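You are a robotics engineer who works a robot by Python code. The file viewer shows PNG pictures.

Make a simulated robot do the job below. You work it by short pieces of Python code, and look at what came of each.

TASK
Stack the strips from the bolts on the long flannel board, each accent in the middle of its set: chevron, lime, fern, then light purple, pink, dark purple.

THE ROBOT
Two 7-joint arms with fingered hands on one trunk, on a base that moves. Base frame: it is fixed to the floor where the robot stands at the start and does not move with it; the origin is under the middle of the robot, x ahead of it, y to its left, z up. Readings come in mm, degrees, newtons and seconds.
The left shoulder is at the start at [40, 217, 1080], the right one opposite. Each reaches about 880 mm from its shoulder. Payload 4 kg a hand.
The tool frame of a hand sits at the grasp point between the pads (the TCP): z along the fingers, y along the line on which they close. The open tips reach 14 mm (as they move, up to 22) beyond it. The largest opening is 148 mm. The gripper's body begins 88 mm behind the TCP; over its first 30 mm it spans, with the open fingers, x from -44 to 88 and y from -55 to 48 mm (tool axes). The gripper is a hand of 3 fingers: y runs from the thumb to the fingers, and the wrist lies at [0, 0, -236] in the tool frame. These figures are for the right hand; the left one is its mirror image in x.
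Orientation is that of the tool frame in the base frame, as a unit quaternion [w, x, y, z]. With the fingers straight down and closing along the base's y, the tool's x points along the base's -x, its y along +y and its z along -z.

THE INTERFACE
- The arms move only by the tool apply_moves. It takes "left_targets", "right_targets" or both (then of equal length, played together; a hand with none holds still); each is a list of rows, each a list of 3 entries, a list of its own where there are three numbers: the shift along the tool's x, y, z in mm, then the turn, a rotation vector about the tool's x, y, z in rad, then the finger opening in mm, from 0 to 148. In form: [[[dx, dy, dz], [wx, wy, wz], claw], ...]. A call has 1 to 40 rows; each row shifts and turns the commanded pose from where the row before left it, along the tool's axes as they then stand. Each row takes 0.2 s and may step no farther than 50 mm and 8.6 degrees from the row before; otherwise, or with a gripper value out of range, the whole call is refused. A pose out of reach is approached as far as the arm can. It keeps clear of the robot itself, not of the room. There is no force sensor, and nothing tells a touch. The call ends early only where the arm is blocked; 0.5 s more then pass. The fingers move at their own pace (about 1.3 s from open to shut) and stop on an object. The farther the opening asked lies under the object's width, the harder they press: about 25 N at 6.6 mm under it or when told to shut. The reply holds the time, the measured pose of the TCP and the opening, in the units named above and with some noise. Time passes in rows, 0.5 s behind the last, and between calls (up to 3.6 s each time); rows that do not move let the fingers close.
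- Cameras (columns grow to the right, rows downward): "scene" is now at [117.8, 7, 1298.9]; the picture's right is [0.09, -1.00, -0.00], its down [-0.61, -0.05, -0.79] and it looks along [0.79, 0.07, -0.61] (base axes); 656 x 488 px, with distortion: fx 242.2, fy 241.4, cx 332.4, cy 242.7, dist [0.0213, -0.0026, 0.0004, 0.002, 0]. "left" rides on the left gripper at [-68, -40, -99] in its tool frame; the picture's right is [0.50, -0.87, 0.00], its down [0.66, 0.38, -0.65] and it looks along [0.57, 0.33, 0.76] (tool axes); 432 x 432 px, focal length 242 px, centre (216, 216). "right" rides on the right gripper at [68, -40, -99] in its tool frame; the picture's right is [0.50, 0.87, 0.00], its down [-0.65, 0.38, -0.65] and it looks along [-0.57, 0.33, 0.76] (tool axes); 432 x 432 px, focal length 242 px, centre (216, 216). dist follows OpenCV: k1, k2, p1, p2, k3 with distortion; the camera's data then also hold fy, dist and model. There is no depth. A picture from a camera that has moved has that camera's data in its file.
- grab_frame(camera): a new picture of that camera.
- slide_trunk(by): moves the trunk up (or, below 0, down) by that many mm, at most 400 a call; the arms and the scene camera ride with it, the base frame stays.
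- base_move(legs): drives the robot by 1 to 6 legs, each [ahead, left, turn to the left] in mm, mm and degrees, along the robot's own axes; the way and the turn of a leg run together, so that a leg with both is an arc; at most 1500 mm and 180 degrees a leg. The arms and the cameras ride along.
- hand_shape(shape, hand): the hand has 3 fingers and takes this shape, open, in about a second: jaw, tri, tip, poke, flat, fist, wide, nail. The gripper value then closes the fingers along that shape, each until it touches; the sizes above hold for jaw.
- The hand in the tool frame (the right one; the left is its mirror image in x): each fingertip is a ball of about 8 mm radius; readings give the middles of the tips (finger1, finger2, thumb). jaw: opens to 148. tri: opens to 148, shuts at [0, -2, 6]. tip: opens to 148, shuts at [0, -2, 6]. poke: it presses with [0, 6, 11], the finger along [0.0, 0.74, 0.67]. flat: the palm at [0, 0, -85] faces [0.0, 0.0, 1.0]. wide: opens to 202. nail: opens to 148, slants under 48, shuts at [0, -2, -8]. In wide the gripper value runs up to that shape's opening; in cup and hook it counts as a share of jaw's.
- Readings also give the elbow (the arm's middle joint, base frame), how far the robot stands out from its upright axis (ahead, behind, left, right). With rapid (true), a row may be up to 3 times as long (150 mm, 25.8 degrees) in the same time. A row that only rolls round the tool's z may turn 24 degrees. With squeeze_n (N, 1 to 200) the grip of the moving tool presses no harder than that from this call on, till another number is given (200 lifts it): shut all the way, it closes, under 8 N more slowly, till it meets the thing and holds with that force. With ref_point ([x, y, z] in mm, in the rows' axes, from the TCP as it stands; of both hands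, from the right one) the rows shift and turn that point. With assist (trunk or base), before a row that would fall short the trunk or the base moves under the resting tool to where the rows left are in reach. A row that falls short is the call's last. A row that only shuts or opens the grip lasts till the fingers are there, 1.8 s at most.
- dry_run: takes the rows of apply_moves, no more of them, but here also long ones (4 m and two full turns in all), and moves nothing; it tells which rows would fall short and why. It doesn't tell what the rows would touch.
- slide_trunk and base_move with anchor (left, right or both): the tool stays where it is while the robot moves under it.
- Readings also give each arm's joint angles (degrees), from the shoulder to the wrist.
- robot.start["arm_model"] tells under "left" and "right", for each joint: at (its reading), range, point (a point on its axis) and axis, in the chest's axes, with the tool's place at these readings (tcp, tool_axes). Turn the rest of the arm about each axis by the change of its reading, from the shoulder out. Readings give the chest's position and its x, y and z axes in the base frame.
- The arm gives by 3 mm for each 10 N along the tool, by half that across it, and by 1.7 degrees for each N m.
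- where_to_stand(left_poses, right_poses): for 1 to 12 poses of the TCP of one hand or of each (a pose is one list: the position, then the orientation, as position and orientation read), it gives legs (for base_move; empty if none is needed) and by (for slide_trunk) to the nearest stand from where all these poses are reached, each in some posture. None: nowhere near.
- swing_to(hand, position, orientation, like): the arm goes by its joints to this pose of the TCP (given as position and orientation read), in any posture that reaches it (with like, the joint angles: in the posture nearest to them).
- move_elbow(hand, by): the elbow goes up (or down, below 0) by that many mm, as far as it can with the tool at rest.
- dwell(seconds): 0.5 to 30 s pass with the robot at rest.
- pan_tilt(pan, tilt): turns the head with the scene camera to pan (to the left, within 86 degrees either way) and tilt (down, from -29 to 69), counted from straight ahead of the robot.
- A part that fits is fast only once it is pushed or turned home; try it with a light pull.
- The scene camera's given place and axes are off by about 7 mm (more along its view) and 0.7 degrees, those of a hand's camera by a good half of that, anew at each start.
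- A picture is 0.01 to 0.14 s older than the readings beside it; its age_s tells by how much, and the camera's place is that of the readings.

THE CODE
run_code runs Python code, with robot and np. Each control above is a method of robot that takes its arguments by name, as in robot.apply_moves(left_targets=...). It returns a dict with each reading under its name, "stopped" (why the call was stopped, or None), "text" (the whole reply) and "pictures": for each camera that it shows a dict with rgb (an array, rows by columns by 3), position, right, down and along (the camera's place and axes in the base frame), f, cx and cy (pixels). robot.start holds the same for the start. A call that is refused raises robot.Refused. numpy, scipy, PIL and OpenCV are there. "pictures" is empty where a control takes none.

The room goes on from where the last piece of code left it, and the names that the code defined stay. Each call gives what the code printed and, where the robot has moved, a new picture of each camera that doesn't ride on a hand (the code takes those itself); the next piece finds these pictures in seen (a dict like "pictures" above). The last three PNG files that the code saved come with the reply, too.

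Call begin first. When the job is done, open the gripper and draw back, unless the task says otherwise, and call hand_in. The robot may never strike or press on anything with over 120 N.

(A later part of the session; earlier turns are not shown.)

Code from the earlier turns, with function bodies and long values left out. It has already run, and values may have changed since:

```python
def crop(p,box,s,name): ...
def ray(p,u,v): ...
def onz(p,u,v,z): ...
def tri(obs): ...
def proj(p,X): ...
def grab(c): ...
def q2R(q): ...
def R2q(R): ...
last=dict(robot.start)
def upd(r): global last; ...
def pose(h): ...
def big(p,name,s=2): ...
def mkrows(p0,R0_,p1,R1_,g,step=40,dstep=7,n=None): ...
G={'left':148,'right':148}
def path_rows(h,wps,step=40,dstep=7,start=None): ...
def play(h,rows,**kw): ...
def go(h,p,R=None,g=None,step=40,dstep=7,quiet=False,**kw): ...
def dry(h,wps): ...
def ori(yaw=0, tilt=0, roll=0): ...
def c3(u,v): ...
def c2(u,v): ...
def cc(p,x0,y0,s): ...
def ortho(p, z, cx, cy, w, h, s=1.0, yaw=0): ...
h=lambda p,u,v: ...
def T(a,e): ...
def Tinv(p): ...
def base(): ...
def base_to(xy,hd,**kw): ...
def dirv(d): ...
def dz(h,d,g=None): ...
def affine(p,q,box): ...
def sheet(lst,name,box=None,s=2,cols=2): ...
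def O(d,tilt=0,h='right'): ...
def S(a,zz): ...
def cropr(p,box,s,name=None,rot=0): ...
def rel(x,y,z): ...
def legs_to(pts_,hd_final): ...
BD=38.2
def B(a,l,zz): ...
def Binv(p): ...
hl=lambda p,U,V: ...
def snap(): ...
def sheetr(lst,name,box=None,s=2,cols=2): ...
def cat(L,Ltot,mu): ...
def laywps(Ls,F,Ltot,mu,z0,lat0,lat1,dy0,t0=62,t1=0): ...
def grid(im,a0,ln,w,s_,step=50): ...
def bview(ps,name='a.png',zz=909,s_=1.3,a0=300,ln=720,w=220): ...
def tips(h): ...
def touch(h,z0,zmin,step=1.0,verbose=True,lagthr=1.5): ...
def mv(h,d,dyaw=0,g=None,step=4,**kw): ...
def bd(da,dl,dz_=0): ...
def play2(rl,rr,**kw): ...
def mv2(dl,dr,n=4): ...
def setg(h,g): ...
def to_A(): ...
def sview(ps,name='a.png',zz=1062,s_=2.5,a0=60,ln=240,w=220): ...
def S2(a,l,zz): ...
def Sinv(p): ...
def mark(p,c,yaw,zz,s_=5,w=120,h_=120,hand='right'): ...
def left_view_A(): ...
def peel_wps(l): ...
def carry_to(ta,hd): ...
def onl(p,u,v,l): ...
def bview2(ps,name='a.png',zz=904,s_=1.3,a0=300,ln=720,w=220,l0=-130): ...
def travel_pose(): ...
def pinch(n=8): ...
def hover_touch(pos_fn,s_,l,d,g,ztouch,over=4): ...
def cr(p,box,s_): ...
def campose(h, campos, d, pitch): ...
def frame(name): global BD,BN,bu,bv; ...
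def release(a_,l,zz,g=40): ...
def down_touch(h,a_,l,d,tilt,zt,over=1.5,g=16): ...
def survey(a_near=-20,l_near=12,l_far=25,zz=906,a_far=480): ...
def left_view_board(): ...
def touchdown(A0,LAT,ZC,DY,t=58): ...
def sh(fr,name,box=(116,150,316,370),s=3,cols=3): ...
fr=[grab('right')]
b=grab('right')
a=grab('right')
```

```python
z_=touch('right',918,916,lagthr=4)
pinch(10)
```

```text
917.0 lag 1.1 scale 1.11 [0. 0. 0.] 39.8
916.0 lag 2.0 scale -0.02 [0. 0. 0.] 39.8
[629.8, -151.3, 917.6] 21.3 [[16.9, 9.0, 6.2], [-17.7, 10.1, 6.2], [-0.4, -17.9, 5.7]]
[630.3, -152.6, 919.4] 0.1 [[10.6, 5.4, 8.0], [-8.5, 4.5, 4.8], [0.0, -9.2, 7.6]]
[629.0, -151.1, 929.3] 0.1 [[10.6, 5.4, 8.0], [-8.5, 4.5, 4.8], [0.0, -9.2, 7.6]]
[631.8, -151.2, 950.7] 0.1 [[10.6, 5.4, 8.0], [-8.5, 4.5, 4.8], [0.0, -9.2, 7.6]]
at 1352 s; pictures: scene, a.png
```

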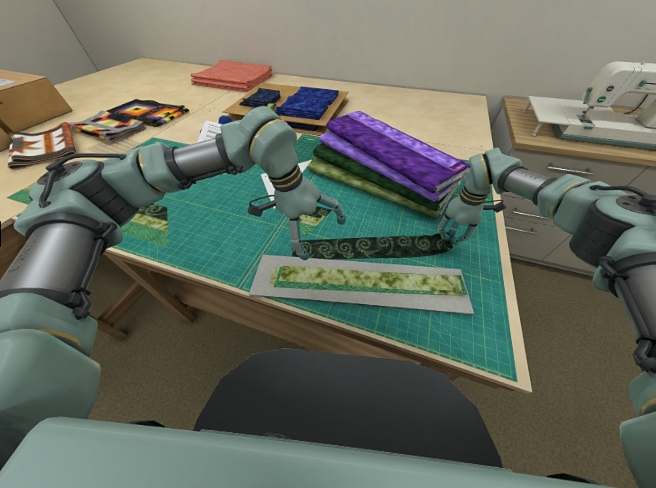

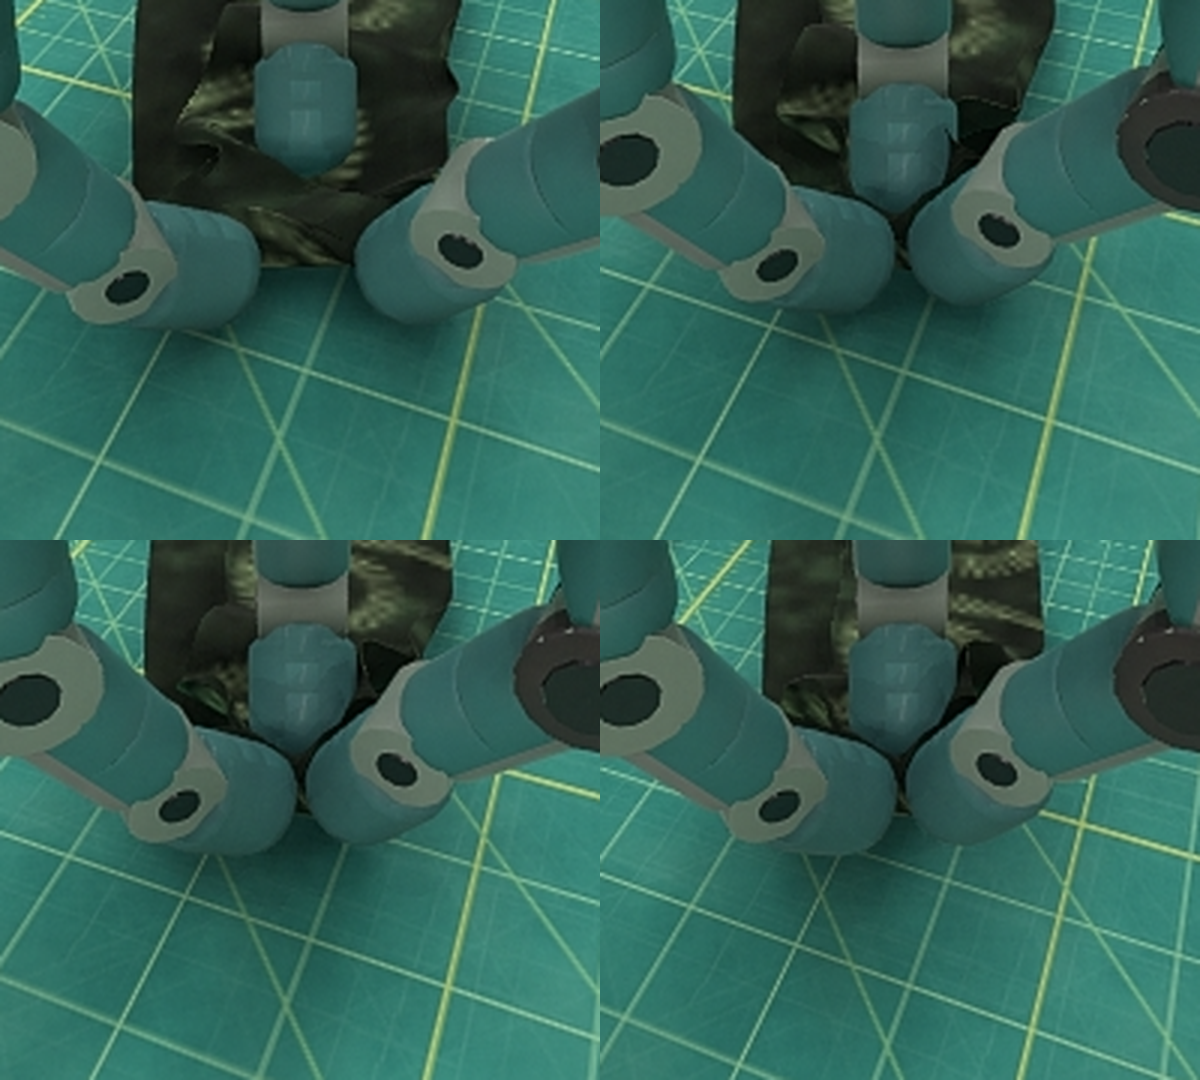

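```python
go('left',B(600,20,1150),O(BD+195,12,'left'),quiet=True)
upd(robot.hand_shape(shape='wide',hand='left'));G['left']=202
go('left',B(780,40,1090),O(BD+187,10,'left'),quiet=True)
w=[(B(35,-155,1020),O(BD+6,10)),(B(110,-148,1150),O(BD+6,25)),(B(240,-135,1290),O(BD+6,42)),(B(380,-120,1400),O(BD+6,55)),(B(470,-112,1465),O(BD+5,58)),(B(490,-105,1500),O(BD+4,58))]
dry('right',w)
fr=[]
for k in range(len(w)):
    play('right',path_rows('right',[w[k]],step=12,dstep=3));snap()
upd(robot.dwell(seconds=2))
print(last['right_opening'],last['right_fingertips'],Binv(pose('right')[0]))
sh(fr,'a.png',box=(0,0,432,432),s=1.3,cols=3)
```

```text
right hand would fall short: row 8, 9 (row 8: the arm is stretched; short by 20.0 mm and 0.0 degrees; no clear posture reaches the last pose from here; it does with the base 100.0 mm ahead and 0.0 to the left; it does with the tool turned by [12.0, -25.0, -13.0] degrees about the base axes; with assist the robot looks for a place from which the rows are in reach)
right fingertips at the last pose, as now bent (base frame): [[960.0, 195.0, 1491.0], [971.0, 192.0, 1504.0], [972.0, 182.0, 1492.0]]
0.1 [[9.0, 5.8, 8.2], [-7.1, 5.2, 5.4], [0.0, -9.2, 7.6]] [ 458.3 -111.6 1460.3]
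at 1378 s; pictures: scene, a.png
```

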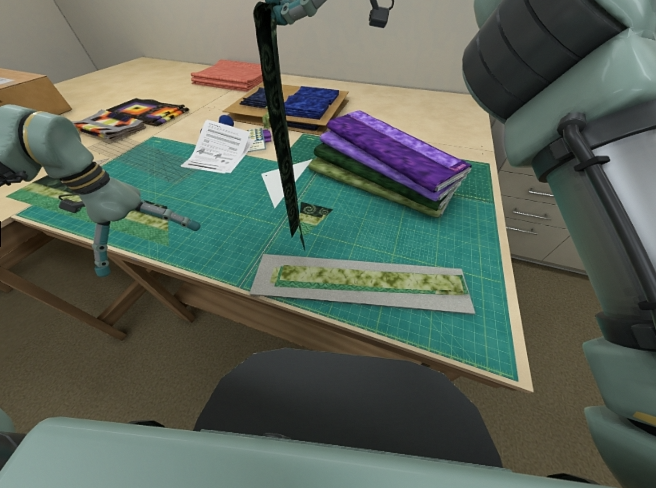

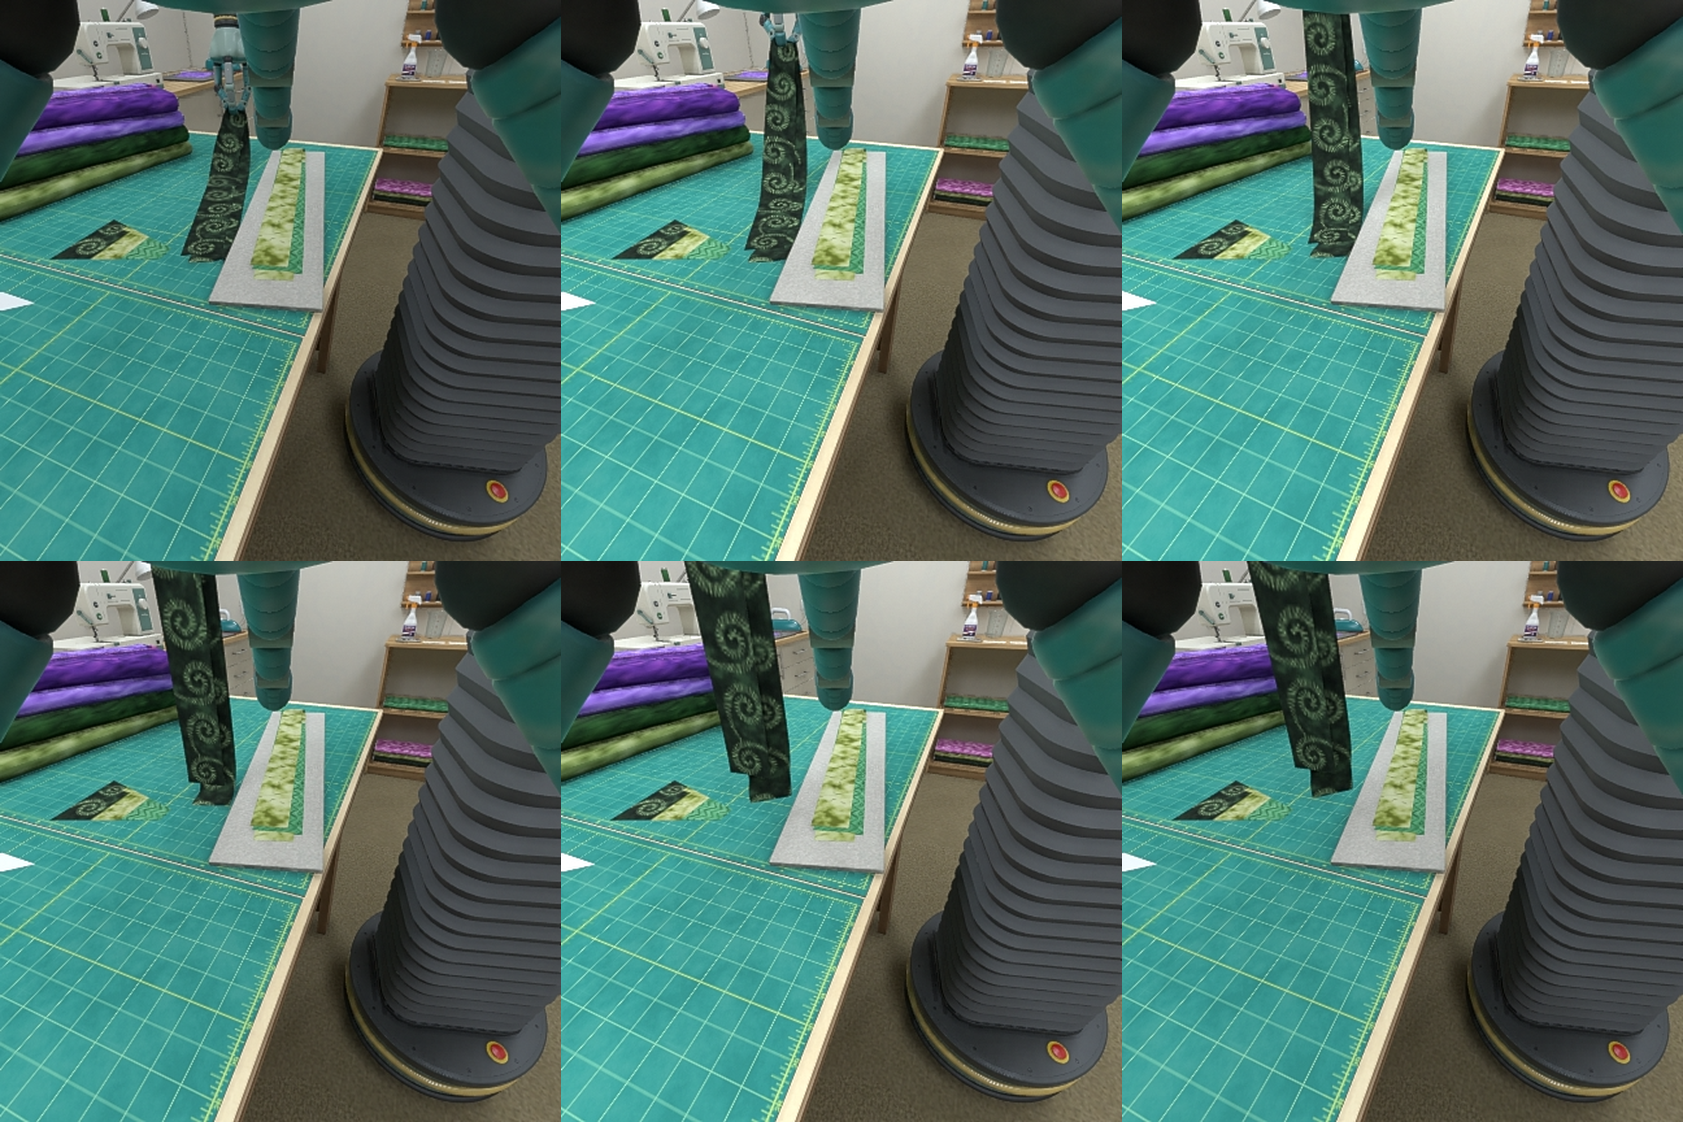

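```python
w=[(B(425,-100,1485),O(BD+4,58)),(B(460,-45,1505),O(BD+2,58)),(B(530,5,1500),O(BD,58))]
dry('right',w)
r=play('right',path_rows('right',w,step=5,dstep=1.5));upd(robot.dwell(seconds=6))
print(Binv(pose('right')[0]),last['right_fingertips'])
l=grab('left');s=grab('scene')
cropr(l,(130,130,300,430),4,'a.png',180);crop(s,(180,0,360,300),4,'b.png')
```

```text
every row is in reach
right fingertips at the last pose, as now bent (base frame): [[926.0, 306.0, 1491.0], [936.0, 303.0, 1503.0], [936.0, 292.0, 1492.0]]
[ 530.9    6.8 1499.3] [[9.0, 5.8, 8.2], [-7.1, 5.2, 5.4], [0.0, -9.2, 7.6]]
at 1394 s; pictures: scene, a.png, b.png
```

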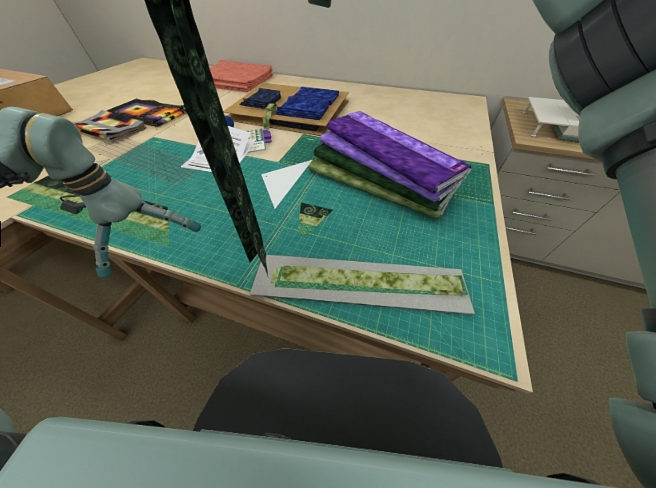

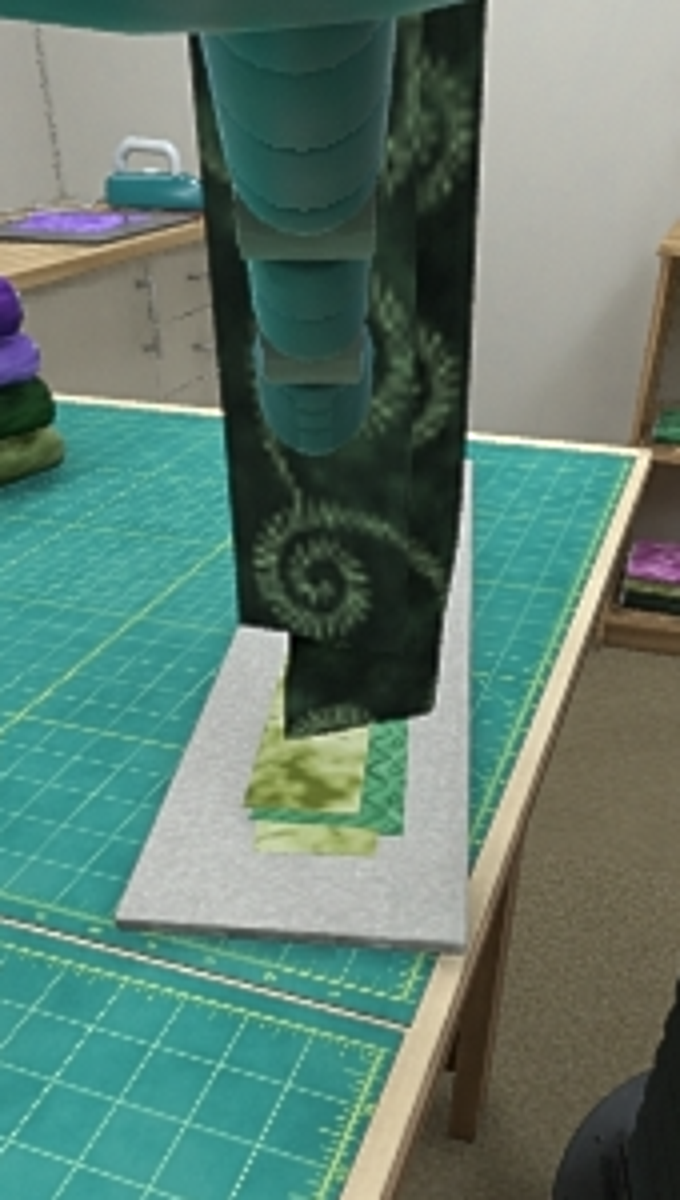

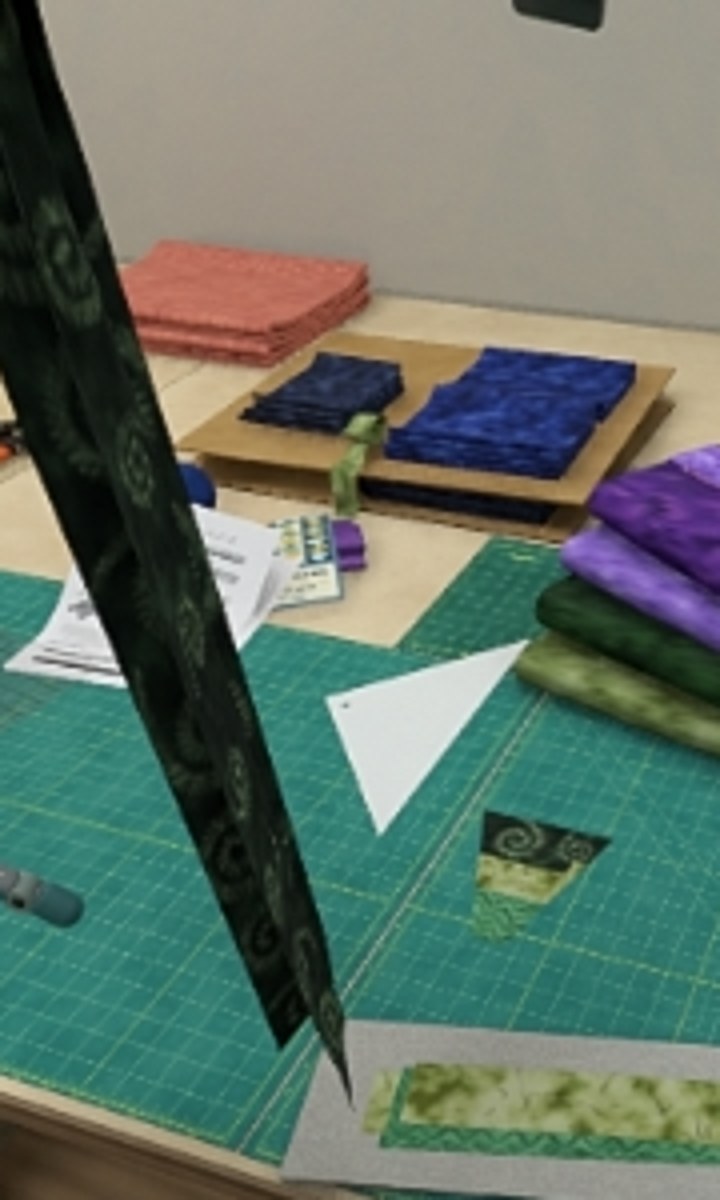

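```python
def lp(x,y,box=(130,130,300,430),s_=4): return (box[2]-x/s_,box[3]-y/s_)
def sp(x,y,box=(180,0,360,300),s_=4): return (box[0]+x/s_,box[1]+y/s_)
```

```text
at 1394 s; pictures: none, as the robot has not moved
```

```python
for nm,a_,b_ in [('low +l',(435,712),(352,1108)),('low -l',(286,738),(347,1018)),('top +l',(405,645),(280,1048)),('top -l',(240,626),(325,985))]:
    X,e=tri([(l,*lp(*a_)),(s,*sp(*b_))]);print(nm,Binv(X),e)
# board corner check
X,e=tri([(l,*lp(466,948)),(s,*sp(282,1178))]);print('board',Binv(X),e)
X,e=tri([(l,*lp(118,918)),(s,*sp(348,1020))]);print('board',Binv(X),e)
crop(s,(230,220,290,300),12,'a.png')
```

```text
low +l [529.7  52.4 969.4] [3.3, 3.3]
low -l [551.5 -10.7 970.1] [2.8, 2.8]
top +l [ 567.7   41.  1017. ] [4.1, 4.1]
top -l [ 556.6  -17.2 1013.3] [7.2, 7.2]
board [589.3  70.6 896.7] [1.8, 1.8]
board [582.7 -75.5 889.5] [4.3, 4.3]
at 1394 s; pictures: a.png
```

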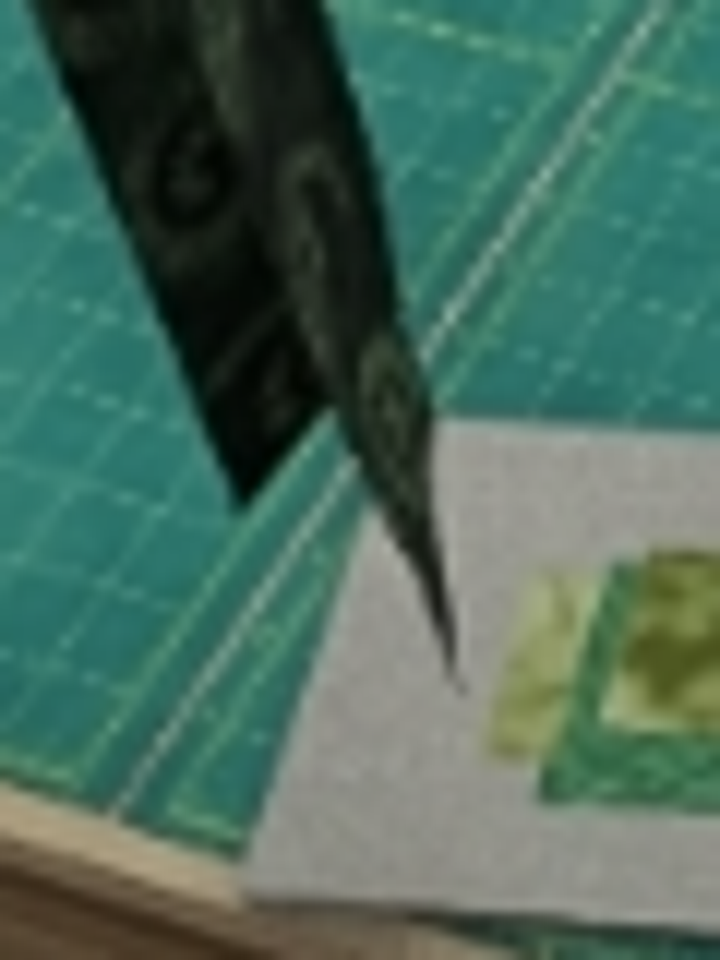

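```python
fr=[]
touchdown(528,-5,1430,-4)
sh(fr,'a.png',box=(130,100,300,260),s=4,cols=3)
bview([fr[-1],grab('scene')],'b.png',zz=912,s_=2.5,a0=500,ln=260,w=200)
cropr(grab('right'),(116,130,316,330),3,'c.png',180)
```

```text
at 1410 s; pictures: scene, b.png, c.png
```

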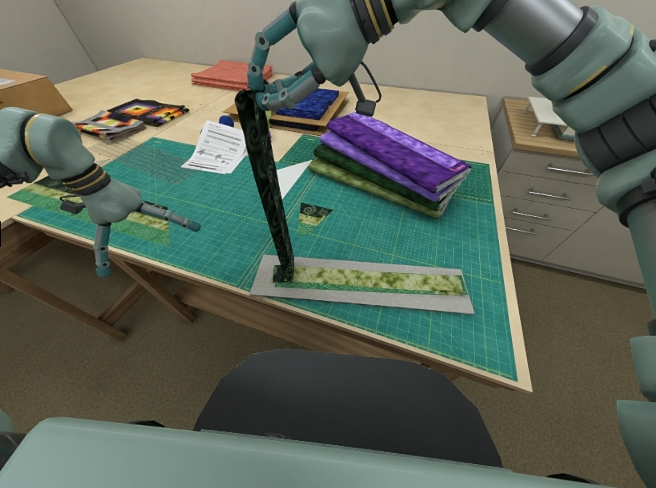

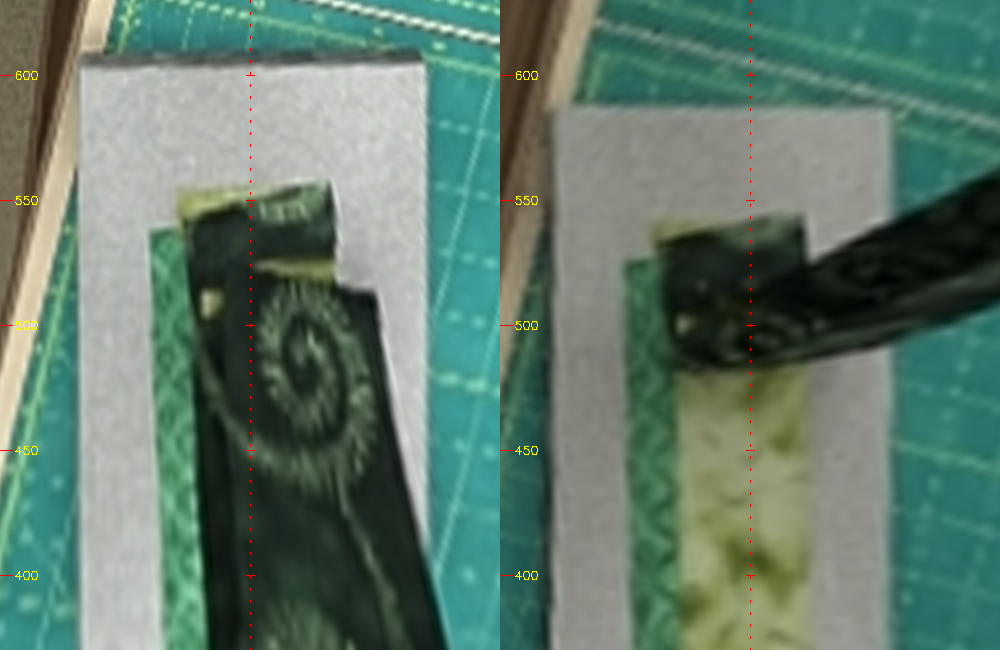

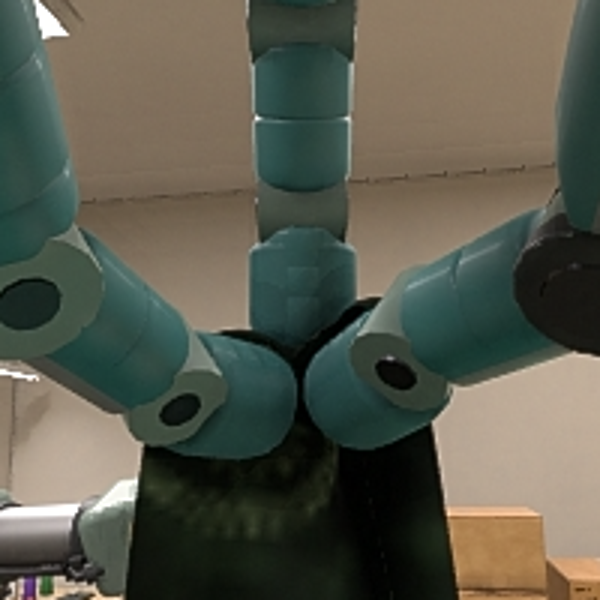

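```python
sh(fr,'a.png',box=(150,130,280,260),s=5,cols=3)
crop(grab('scene'),(250,230,320,300),12,'b.png')
```

```text
at 1410 s; pictures: a.png, b.png
```

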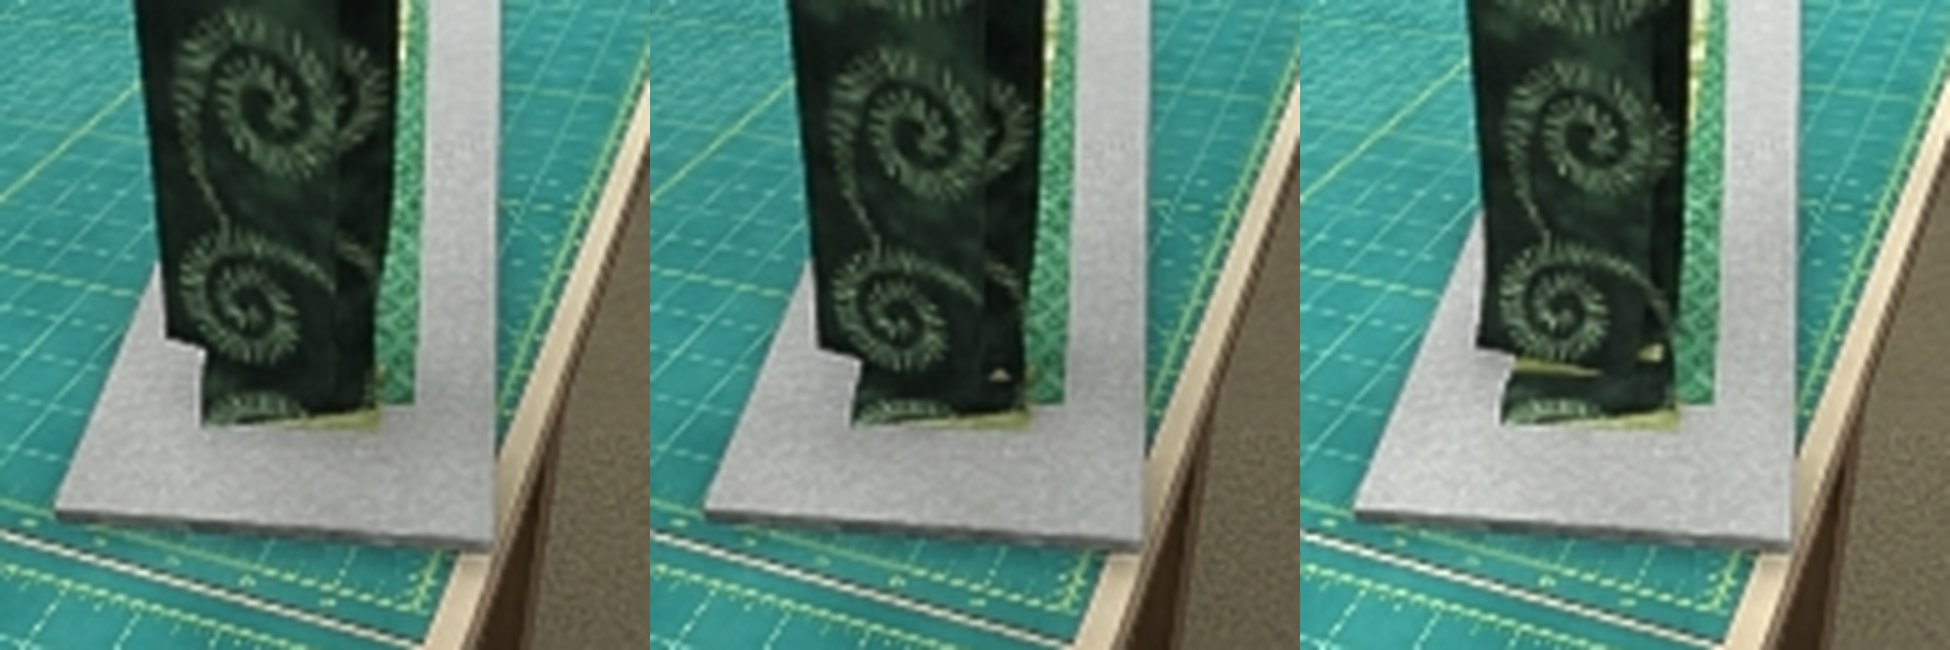

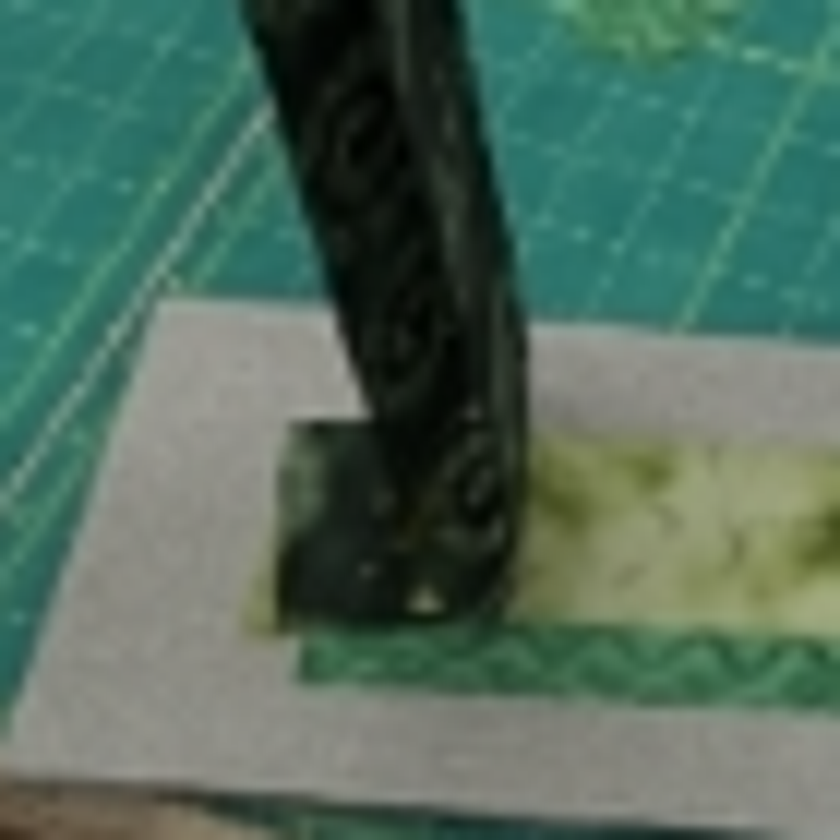

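```python
def unland(A0,LAT,ZC,DY,t=58):
    for a_,z_ in [(A0-20,ZC-15),(A0-2,ZC+5),(A0,ZC+30)]: go('right',B(a_,LAT,z_),O(BD+DY,t),step=4,dstep=2,quiet=True)
unland(528,-5,1430,-4)
fr=[]
touchdown(531,8,1431,-4)
sh(fr,'a.png',box=(150,130,280,260),s=5,cols=3)
bview([fr[-1],grab('scene')],'b.png',zz=912,s_=2.5,a0=500,ln=260,w=200)
```

```text
at 1429 s; pictures: scene, a.png, b.png
```

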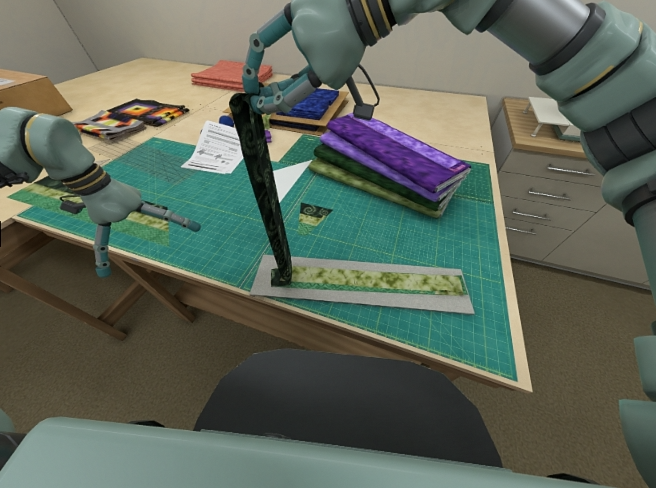

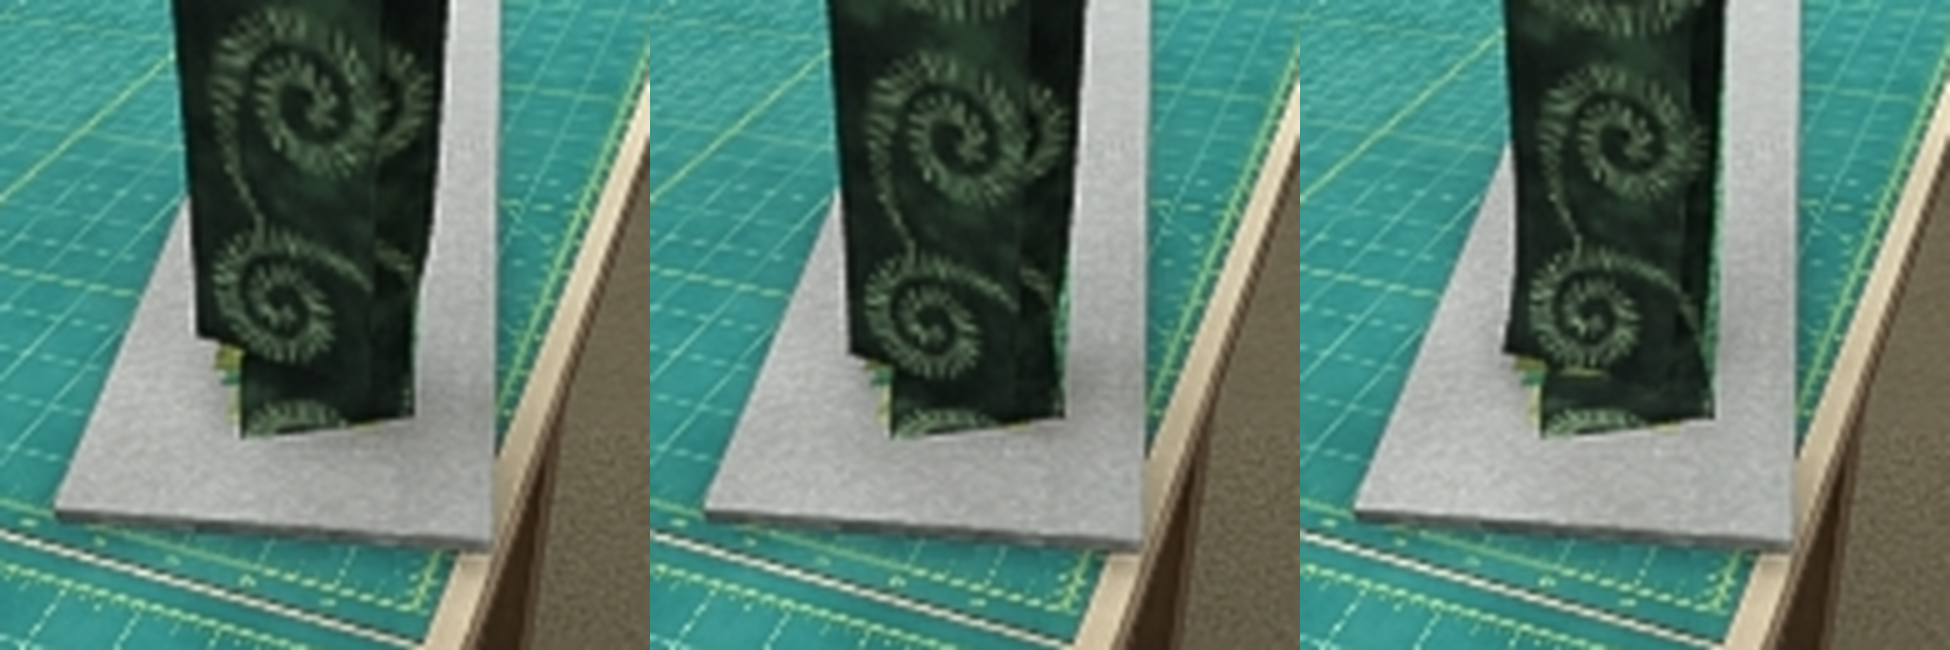

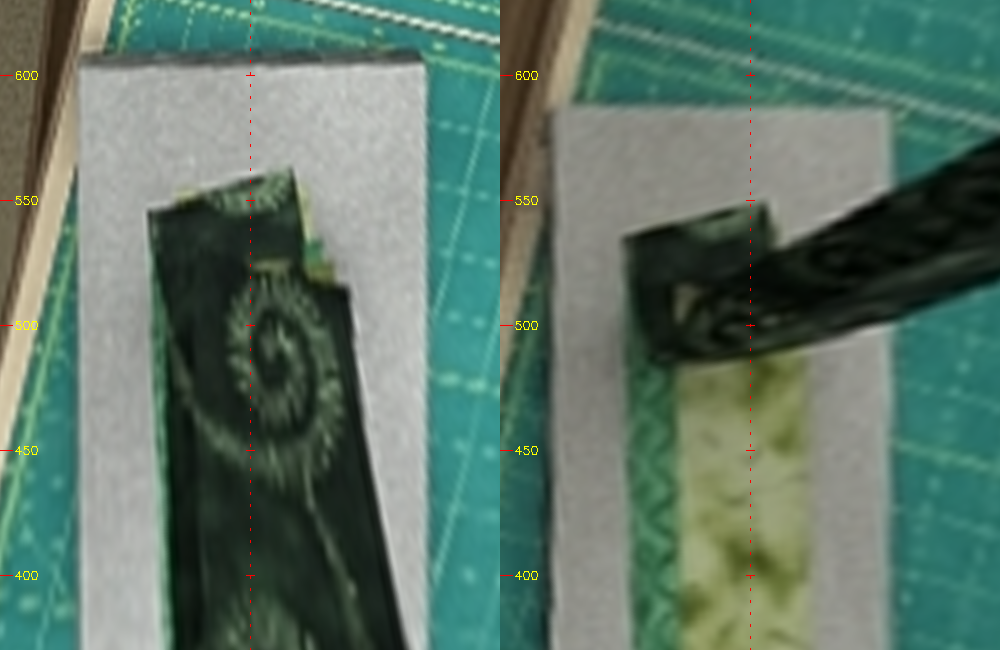

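```python
w=laywps([30,50,75,100,125,150],551,519,0.7,912,8,-8,-4,t0=58)
for p_,R_ in w: print(Binv(p_))
print(Binv(pose('right')[0]))
fr=[]
for k in (slice(0,2),slice(2,4),slice(4,6)):
    play('right',path_rows('right',w[k],step=6,dstep=2));snap()
sh(fr,'a.png',box=(130,80,300,260),s=3.5,cols=3)
bview([fr[-1],grab('scene')],'b.png',zz=912,s_=2,a0=430,ln=400,w=200)
```

```text
[ 440.3    4.6 1380.5]
[ 385.9    2.9 1347.3]
[ 327.3    1.1 1306.6]
[ 276.7   -0.5 1266.8]
[ 232.6   -1.8 1228.1]
[ 194.2   -3.  1190.6]
[ 471.3    8.4 1388.4]
at 1444 s; pictures: scene, a.png, b.png
```

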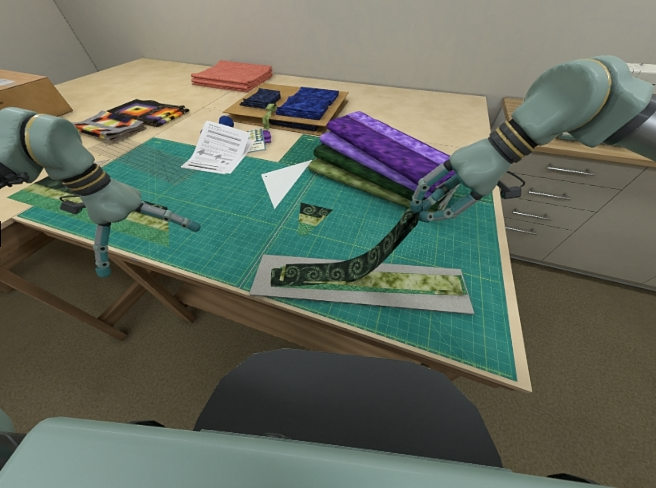

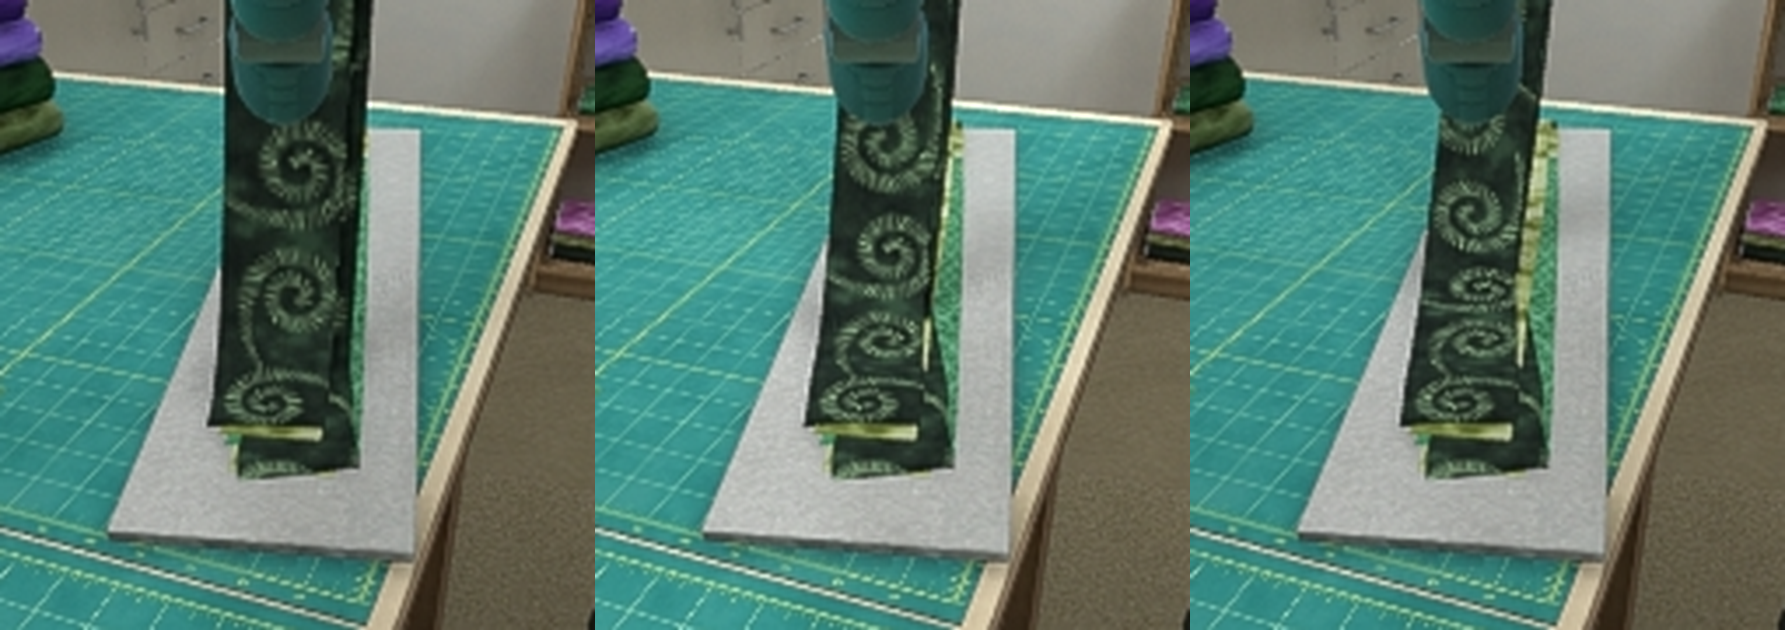

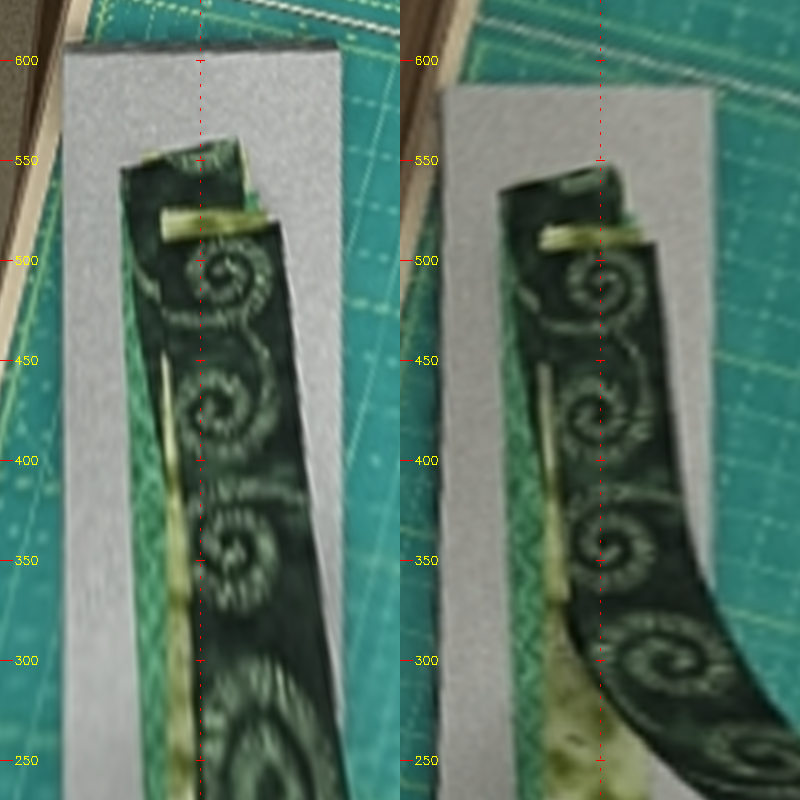

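```python
wb=laywps([125,100,75,50,30],551,519,0.45,912,8,-8,-4,t0=58)
play('right',path_rows('right',wb,step=8,dstep=2))
unland(531,8,1431,-4)
fr=[]
touchdown(533,12,1431,-13)
w=laywps([30,50,75,100,125,150],553,519,0.7,912,14,0,-13,t0=58)
for k in (slice(0,2),slice(2,4),slice(4,6)):
    play('right',path_rows('right',w[k],step=6,dstep=2));snap()
sh(fr,'a.png',box=(130,80,300,260),s=3.5,cols=3)
bview([fr[-1],grab('scene')],'b.png',zz=912,s_=2,a0=430,ln=400,w=200)
```

```text
at 1491 s; pictures: scene, a.png, b.png
```

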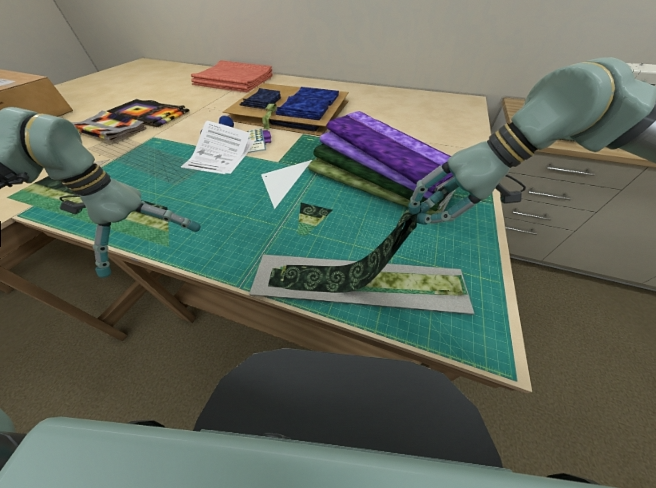

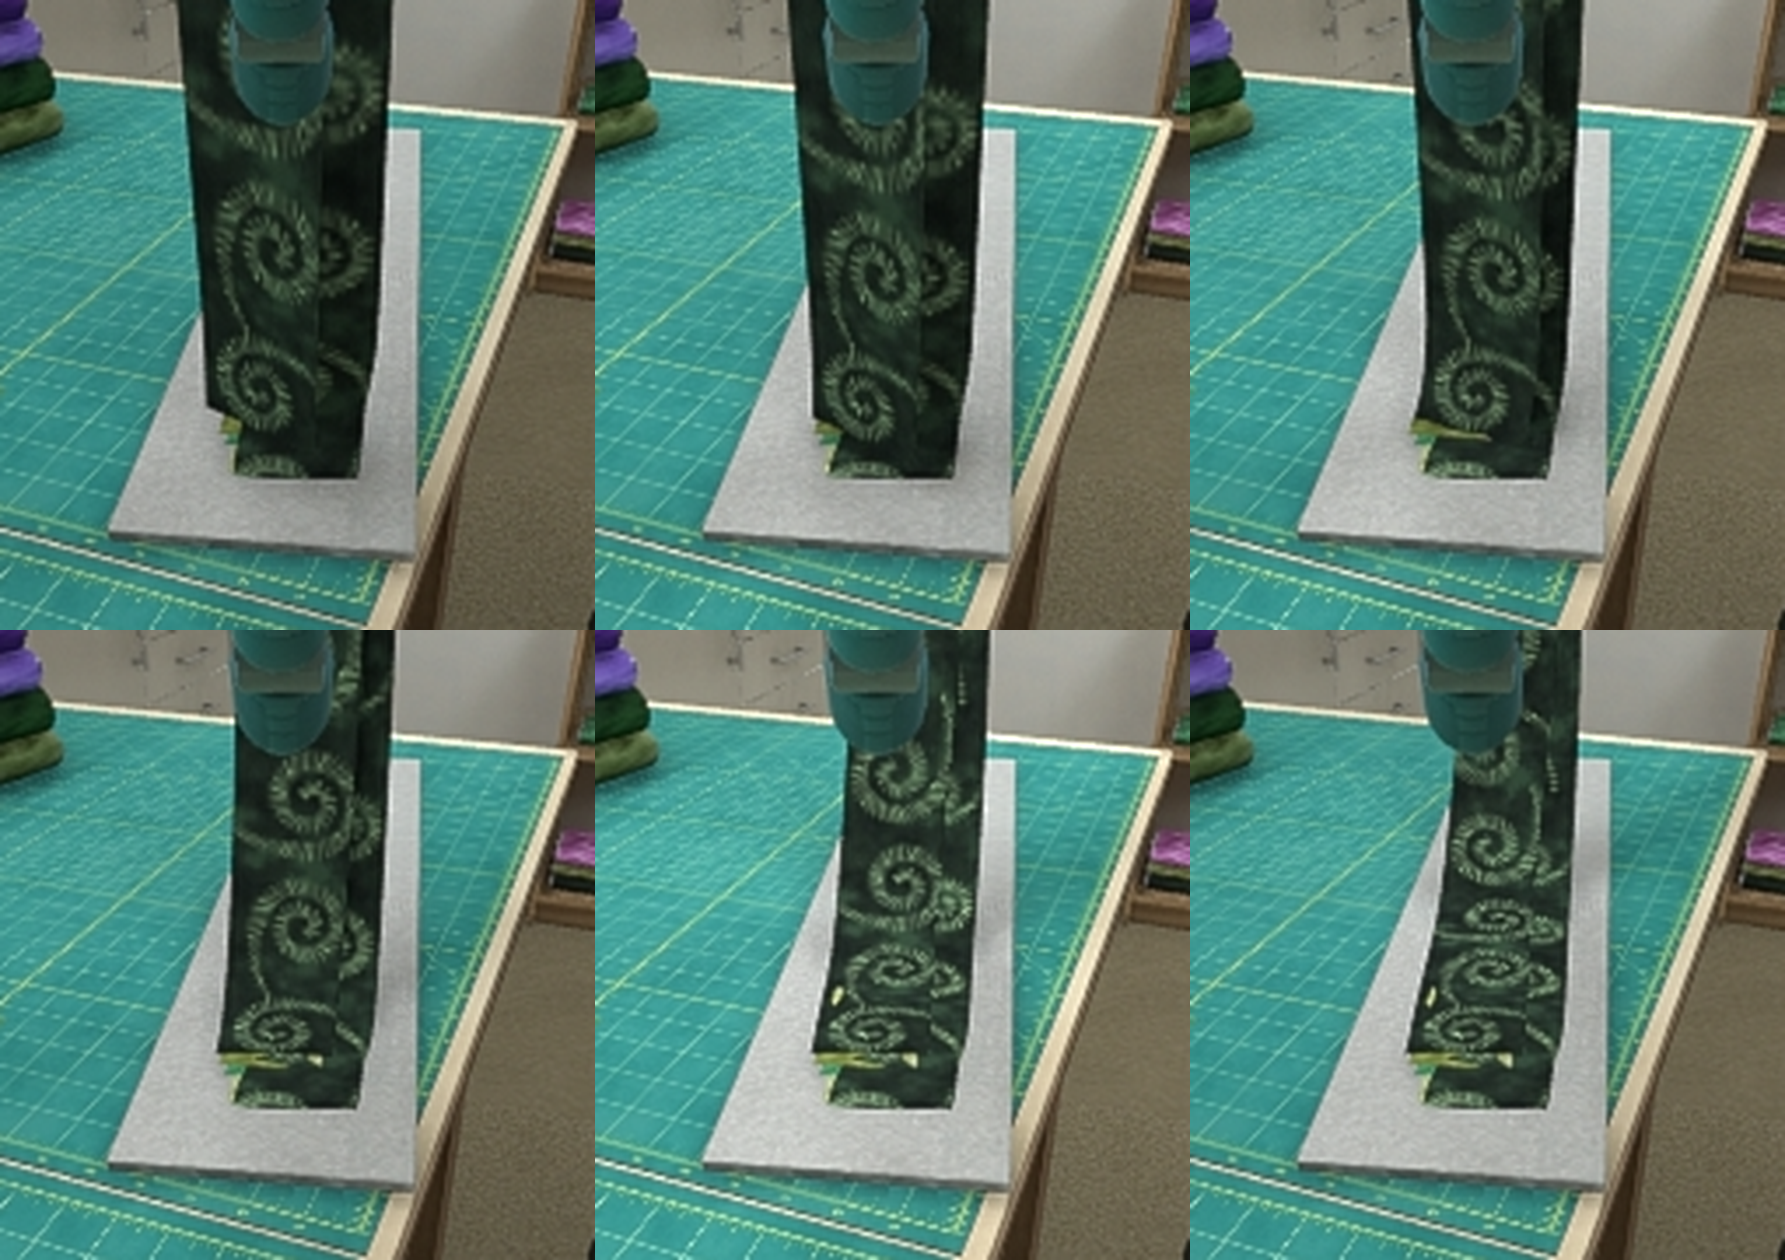

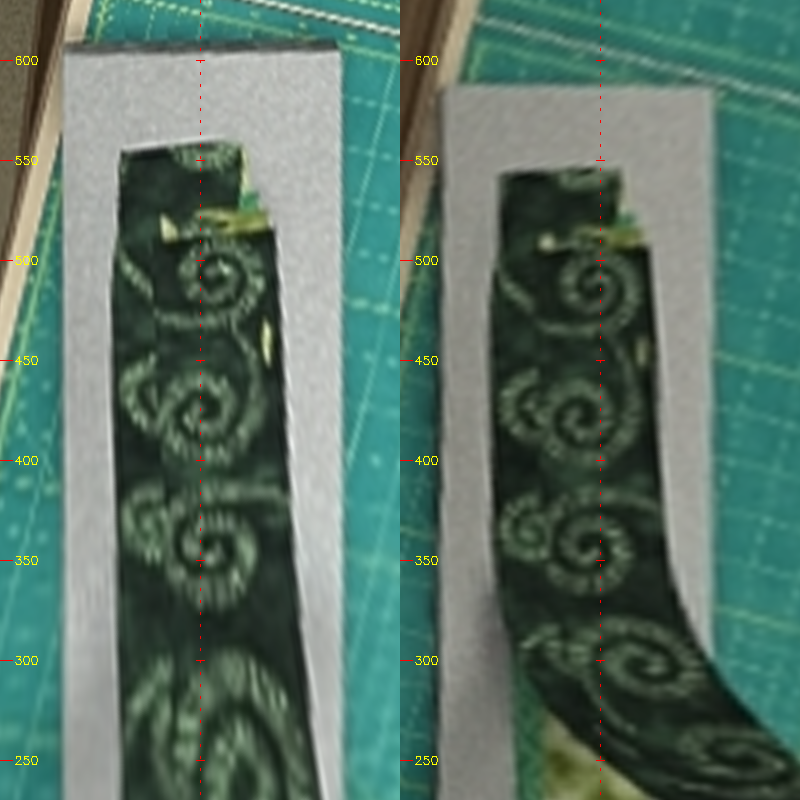

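```python
w=laywps([200,250,300,350,400],551,509,0.45,920,10,-7,-8,t0=58,t1=15)
for p_,R_ in w: print(Binv(p_))
fr=[];rr=[]
for k in (slice(0,2),slice(2,4),slice(4,5)):
    play('right',path_rows('right',w[k],step=6,dstep=2));snap();rr.append(grab('right'))
sh(rr,'a.png',box=(116,100,316,400),s=3,cols=3)
s=grab('scene')
bview([fr[-1],s],'b.png',zz=912)
crop(s,(380,220,500,320),8,'c.png')
```

```text
[ 175.7   -2.5 1151.8]
[ 124.2   -4.3 1089.9]
[  86.1   -5.5 1033.8]
[ 61.1  -6.4 986.3]
[ 47.8  -6.8 950.4]
at 1506 s; pictures: scene, a.png, b.png, c.png
```

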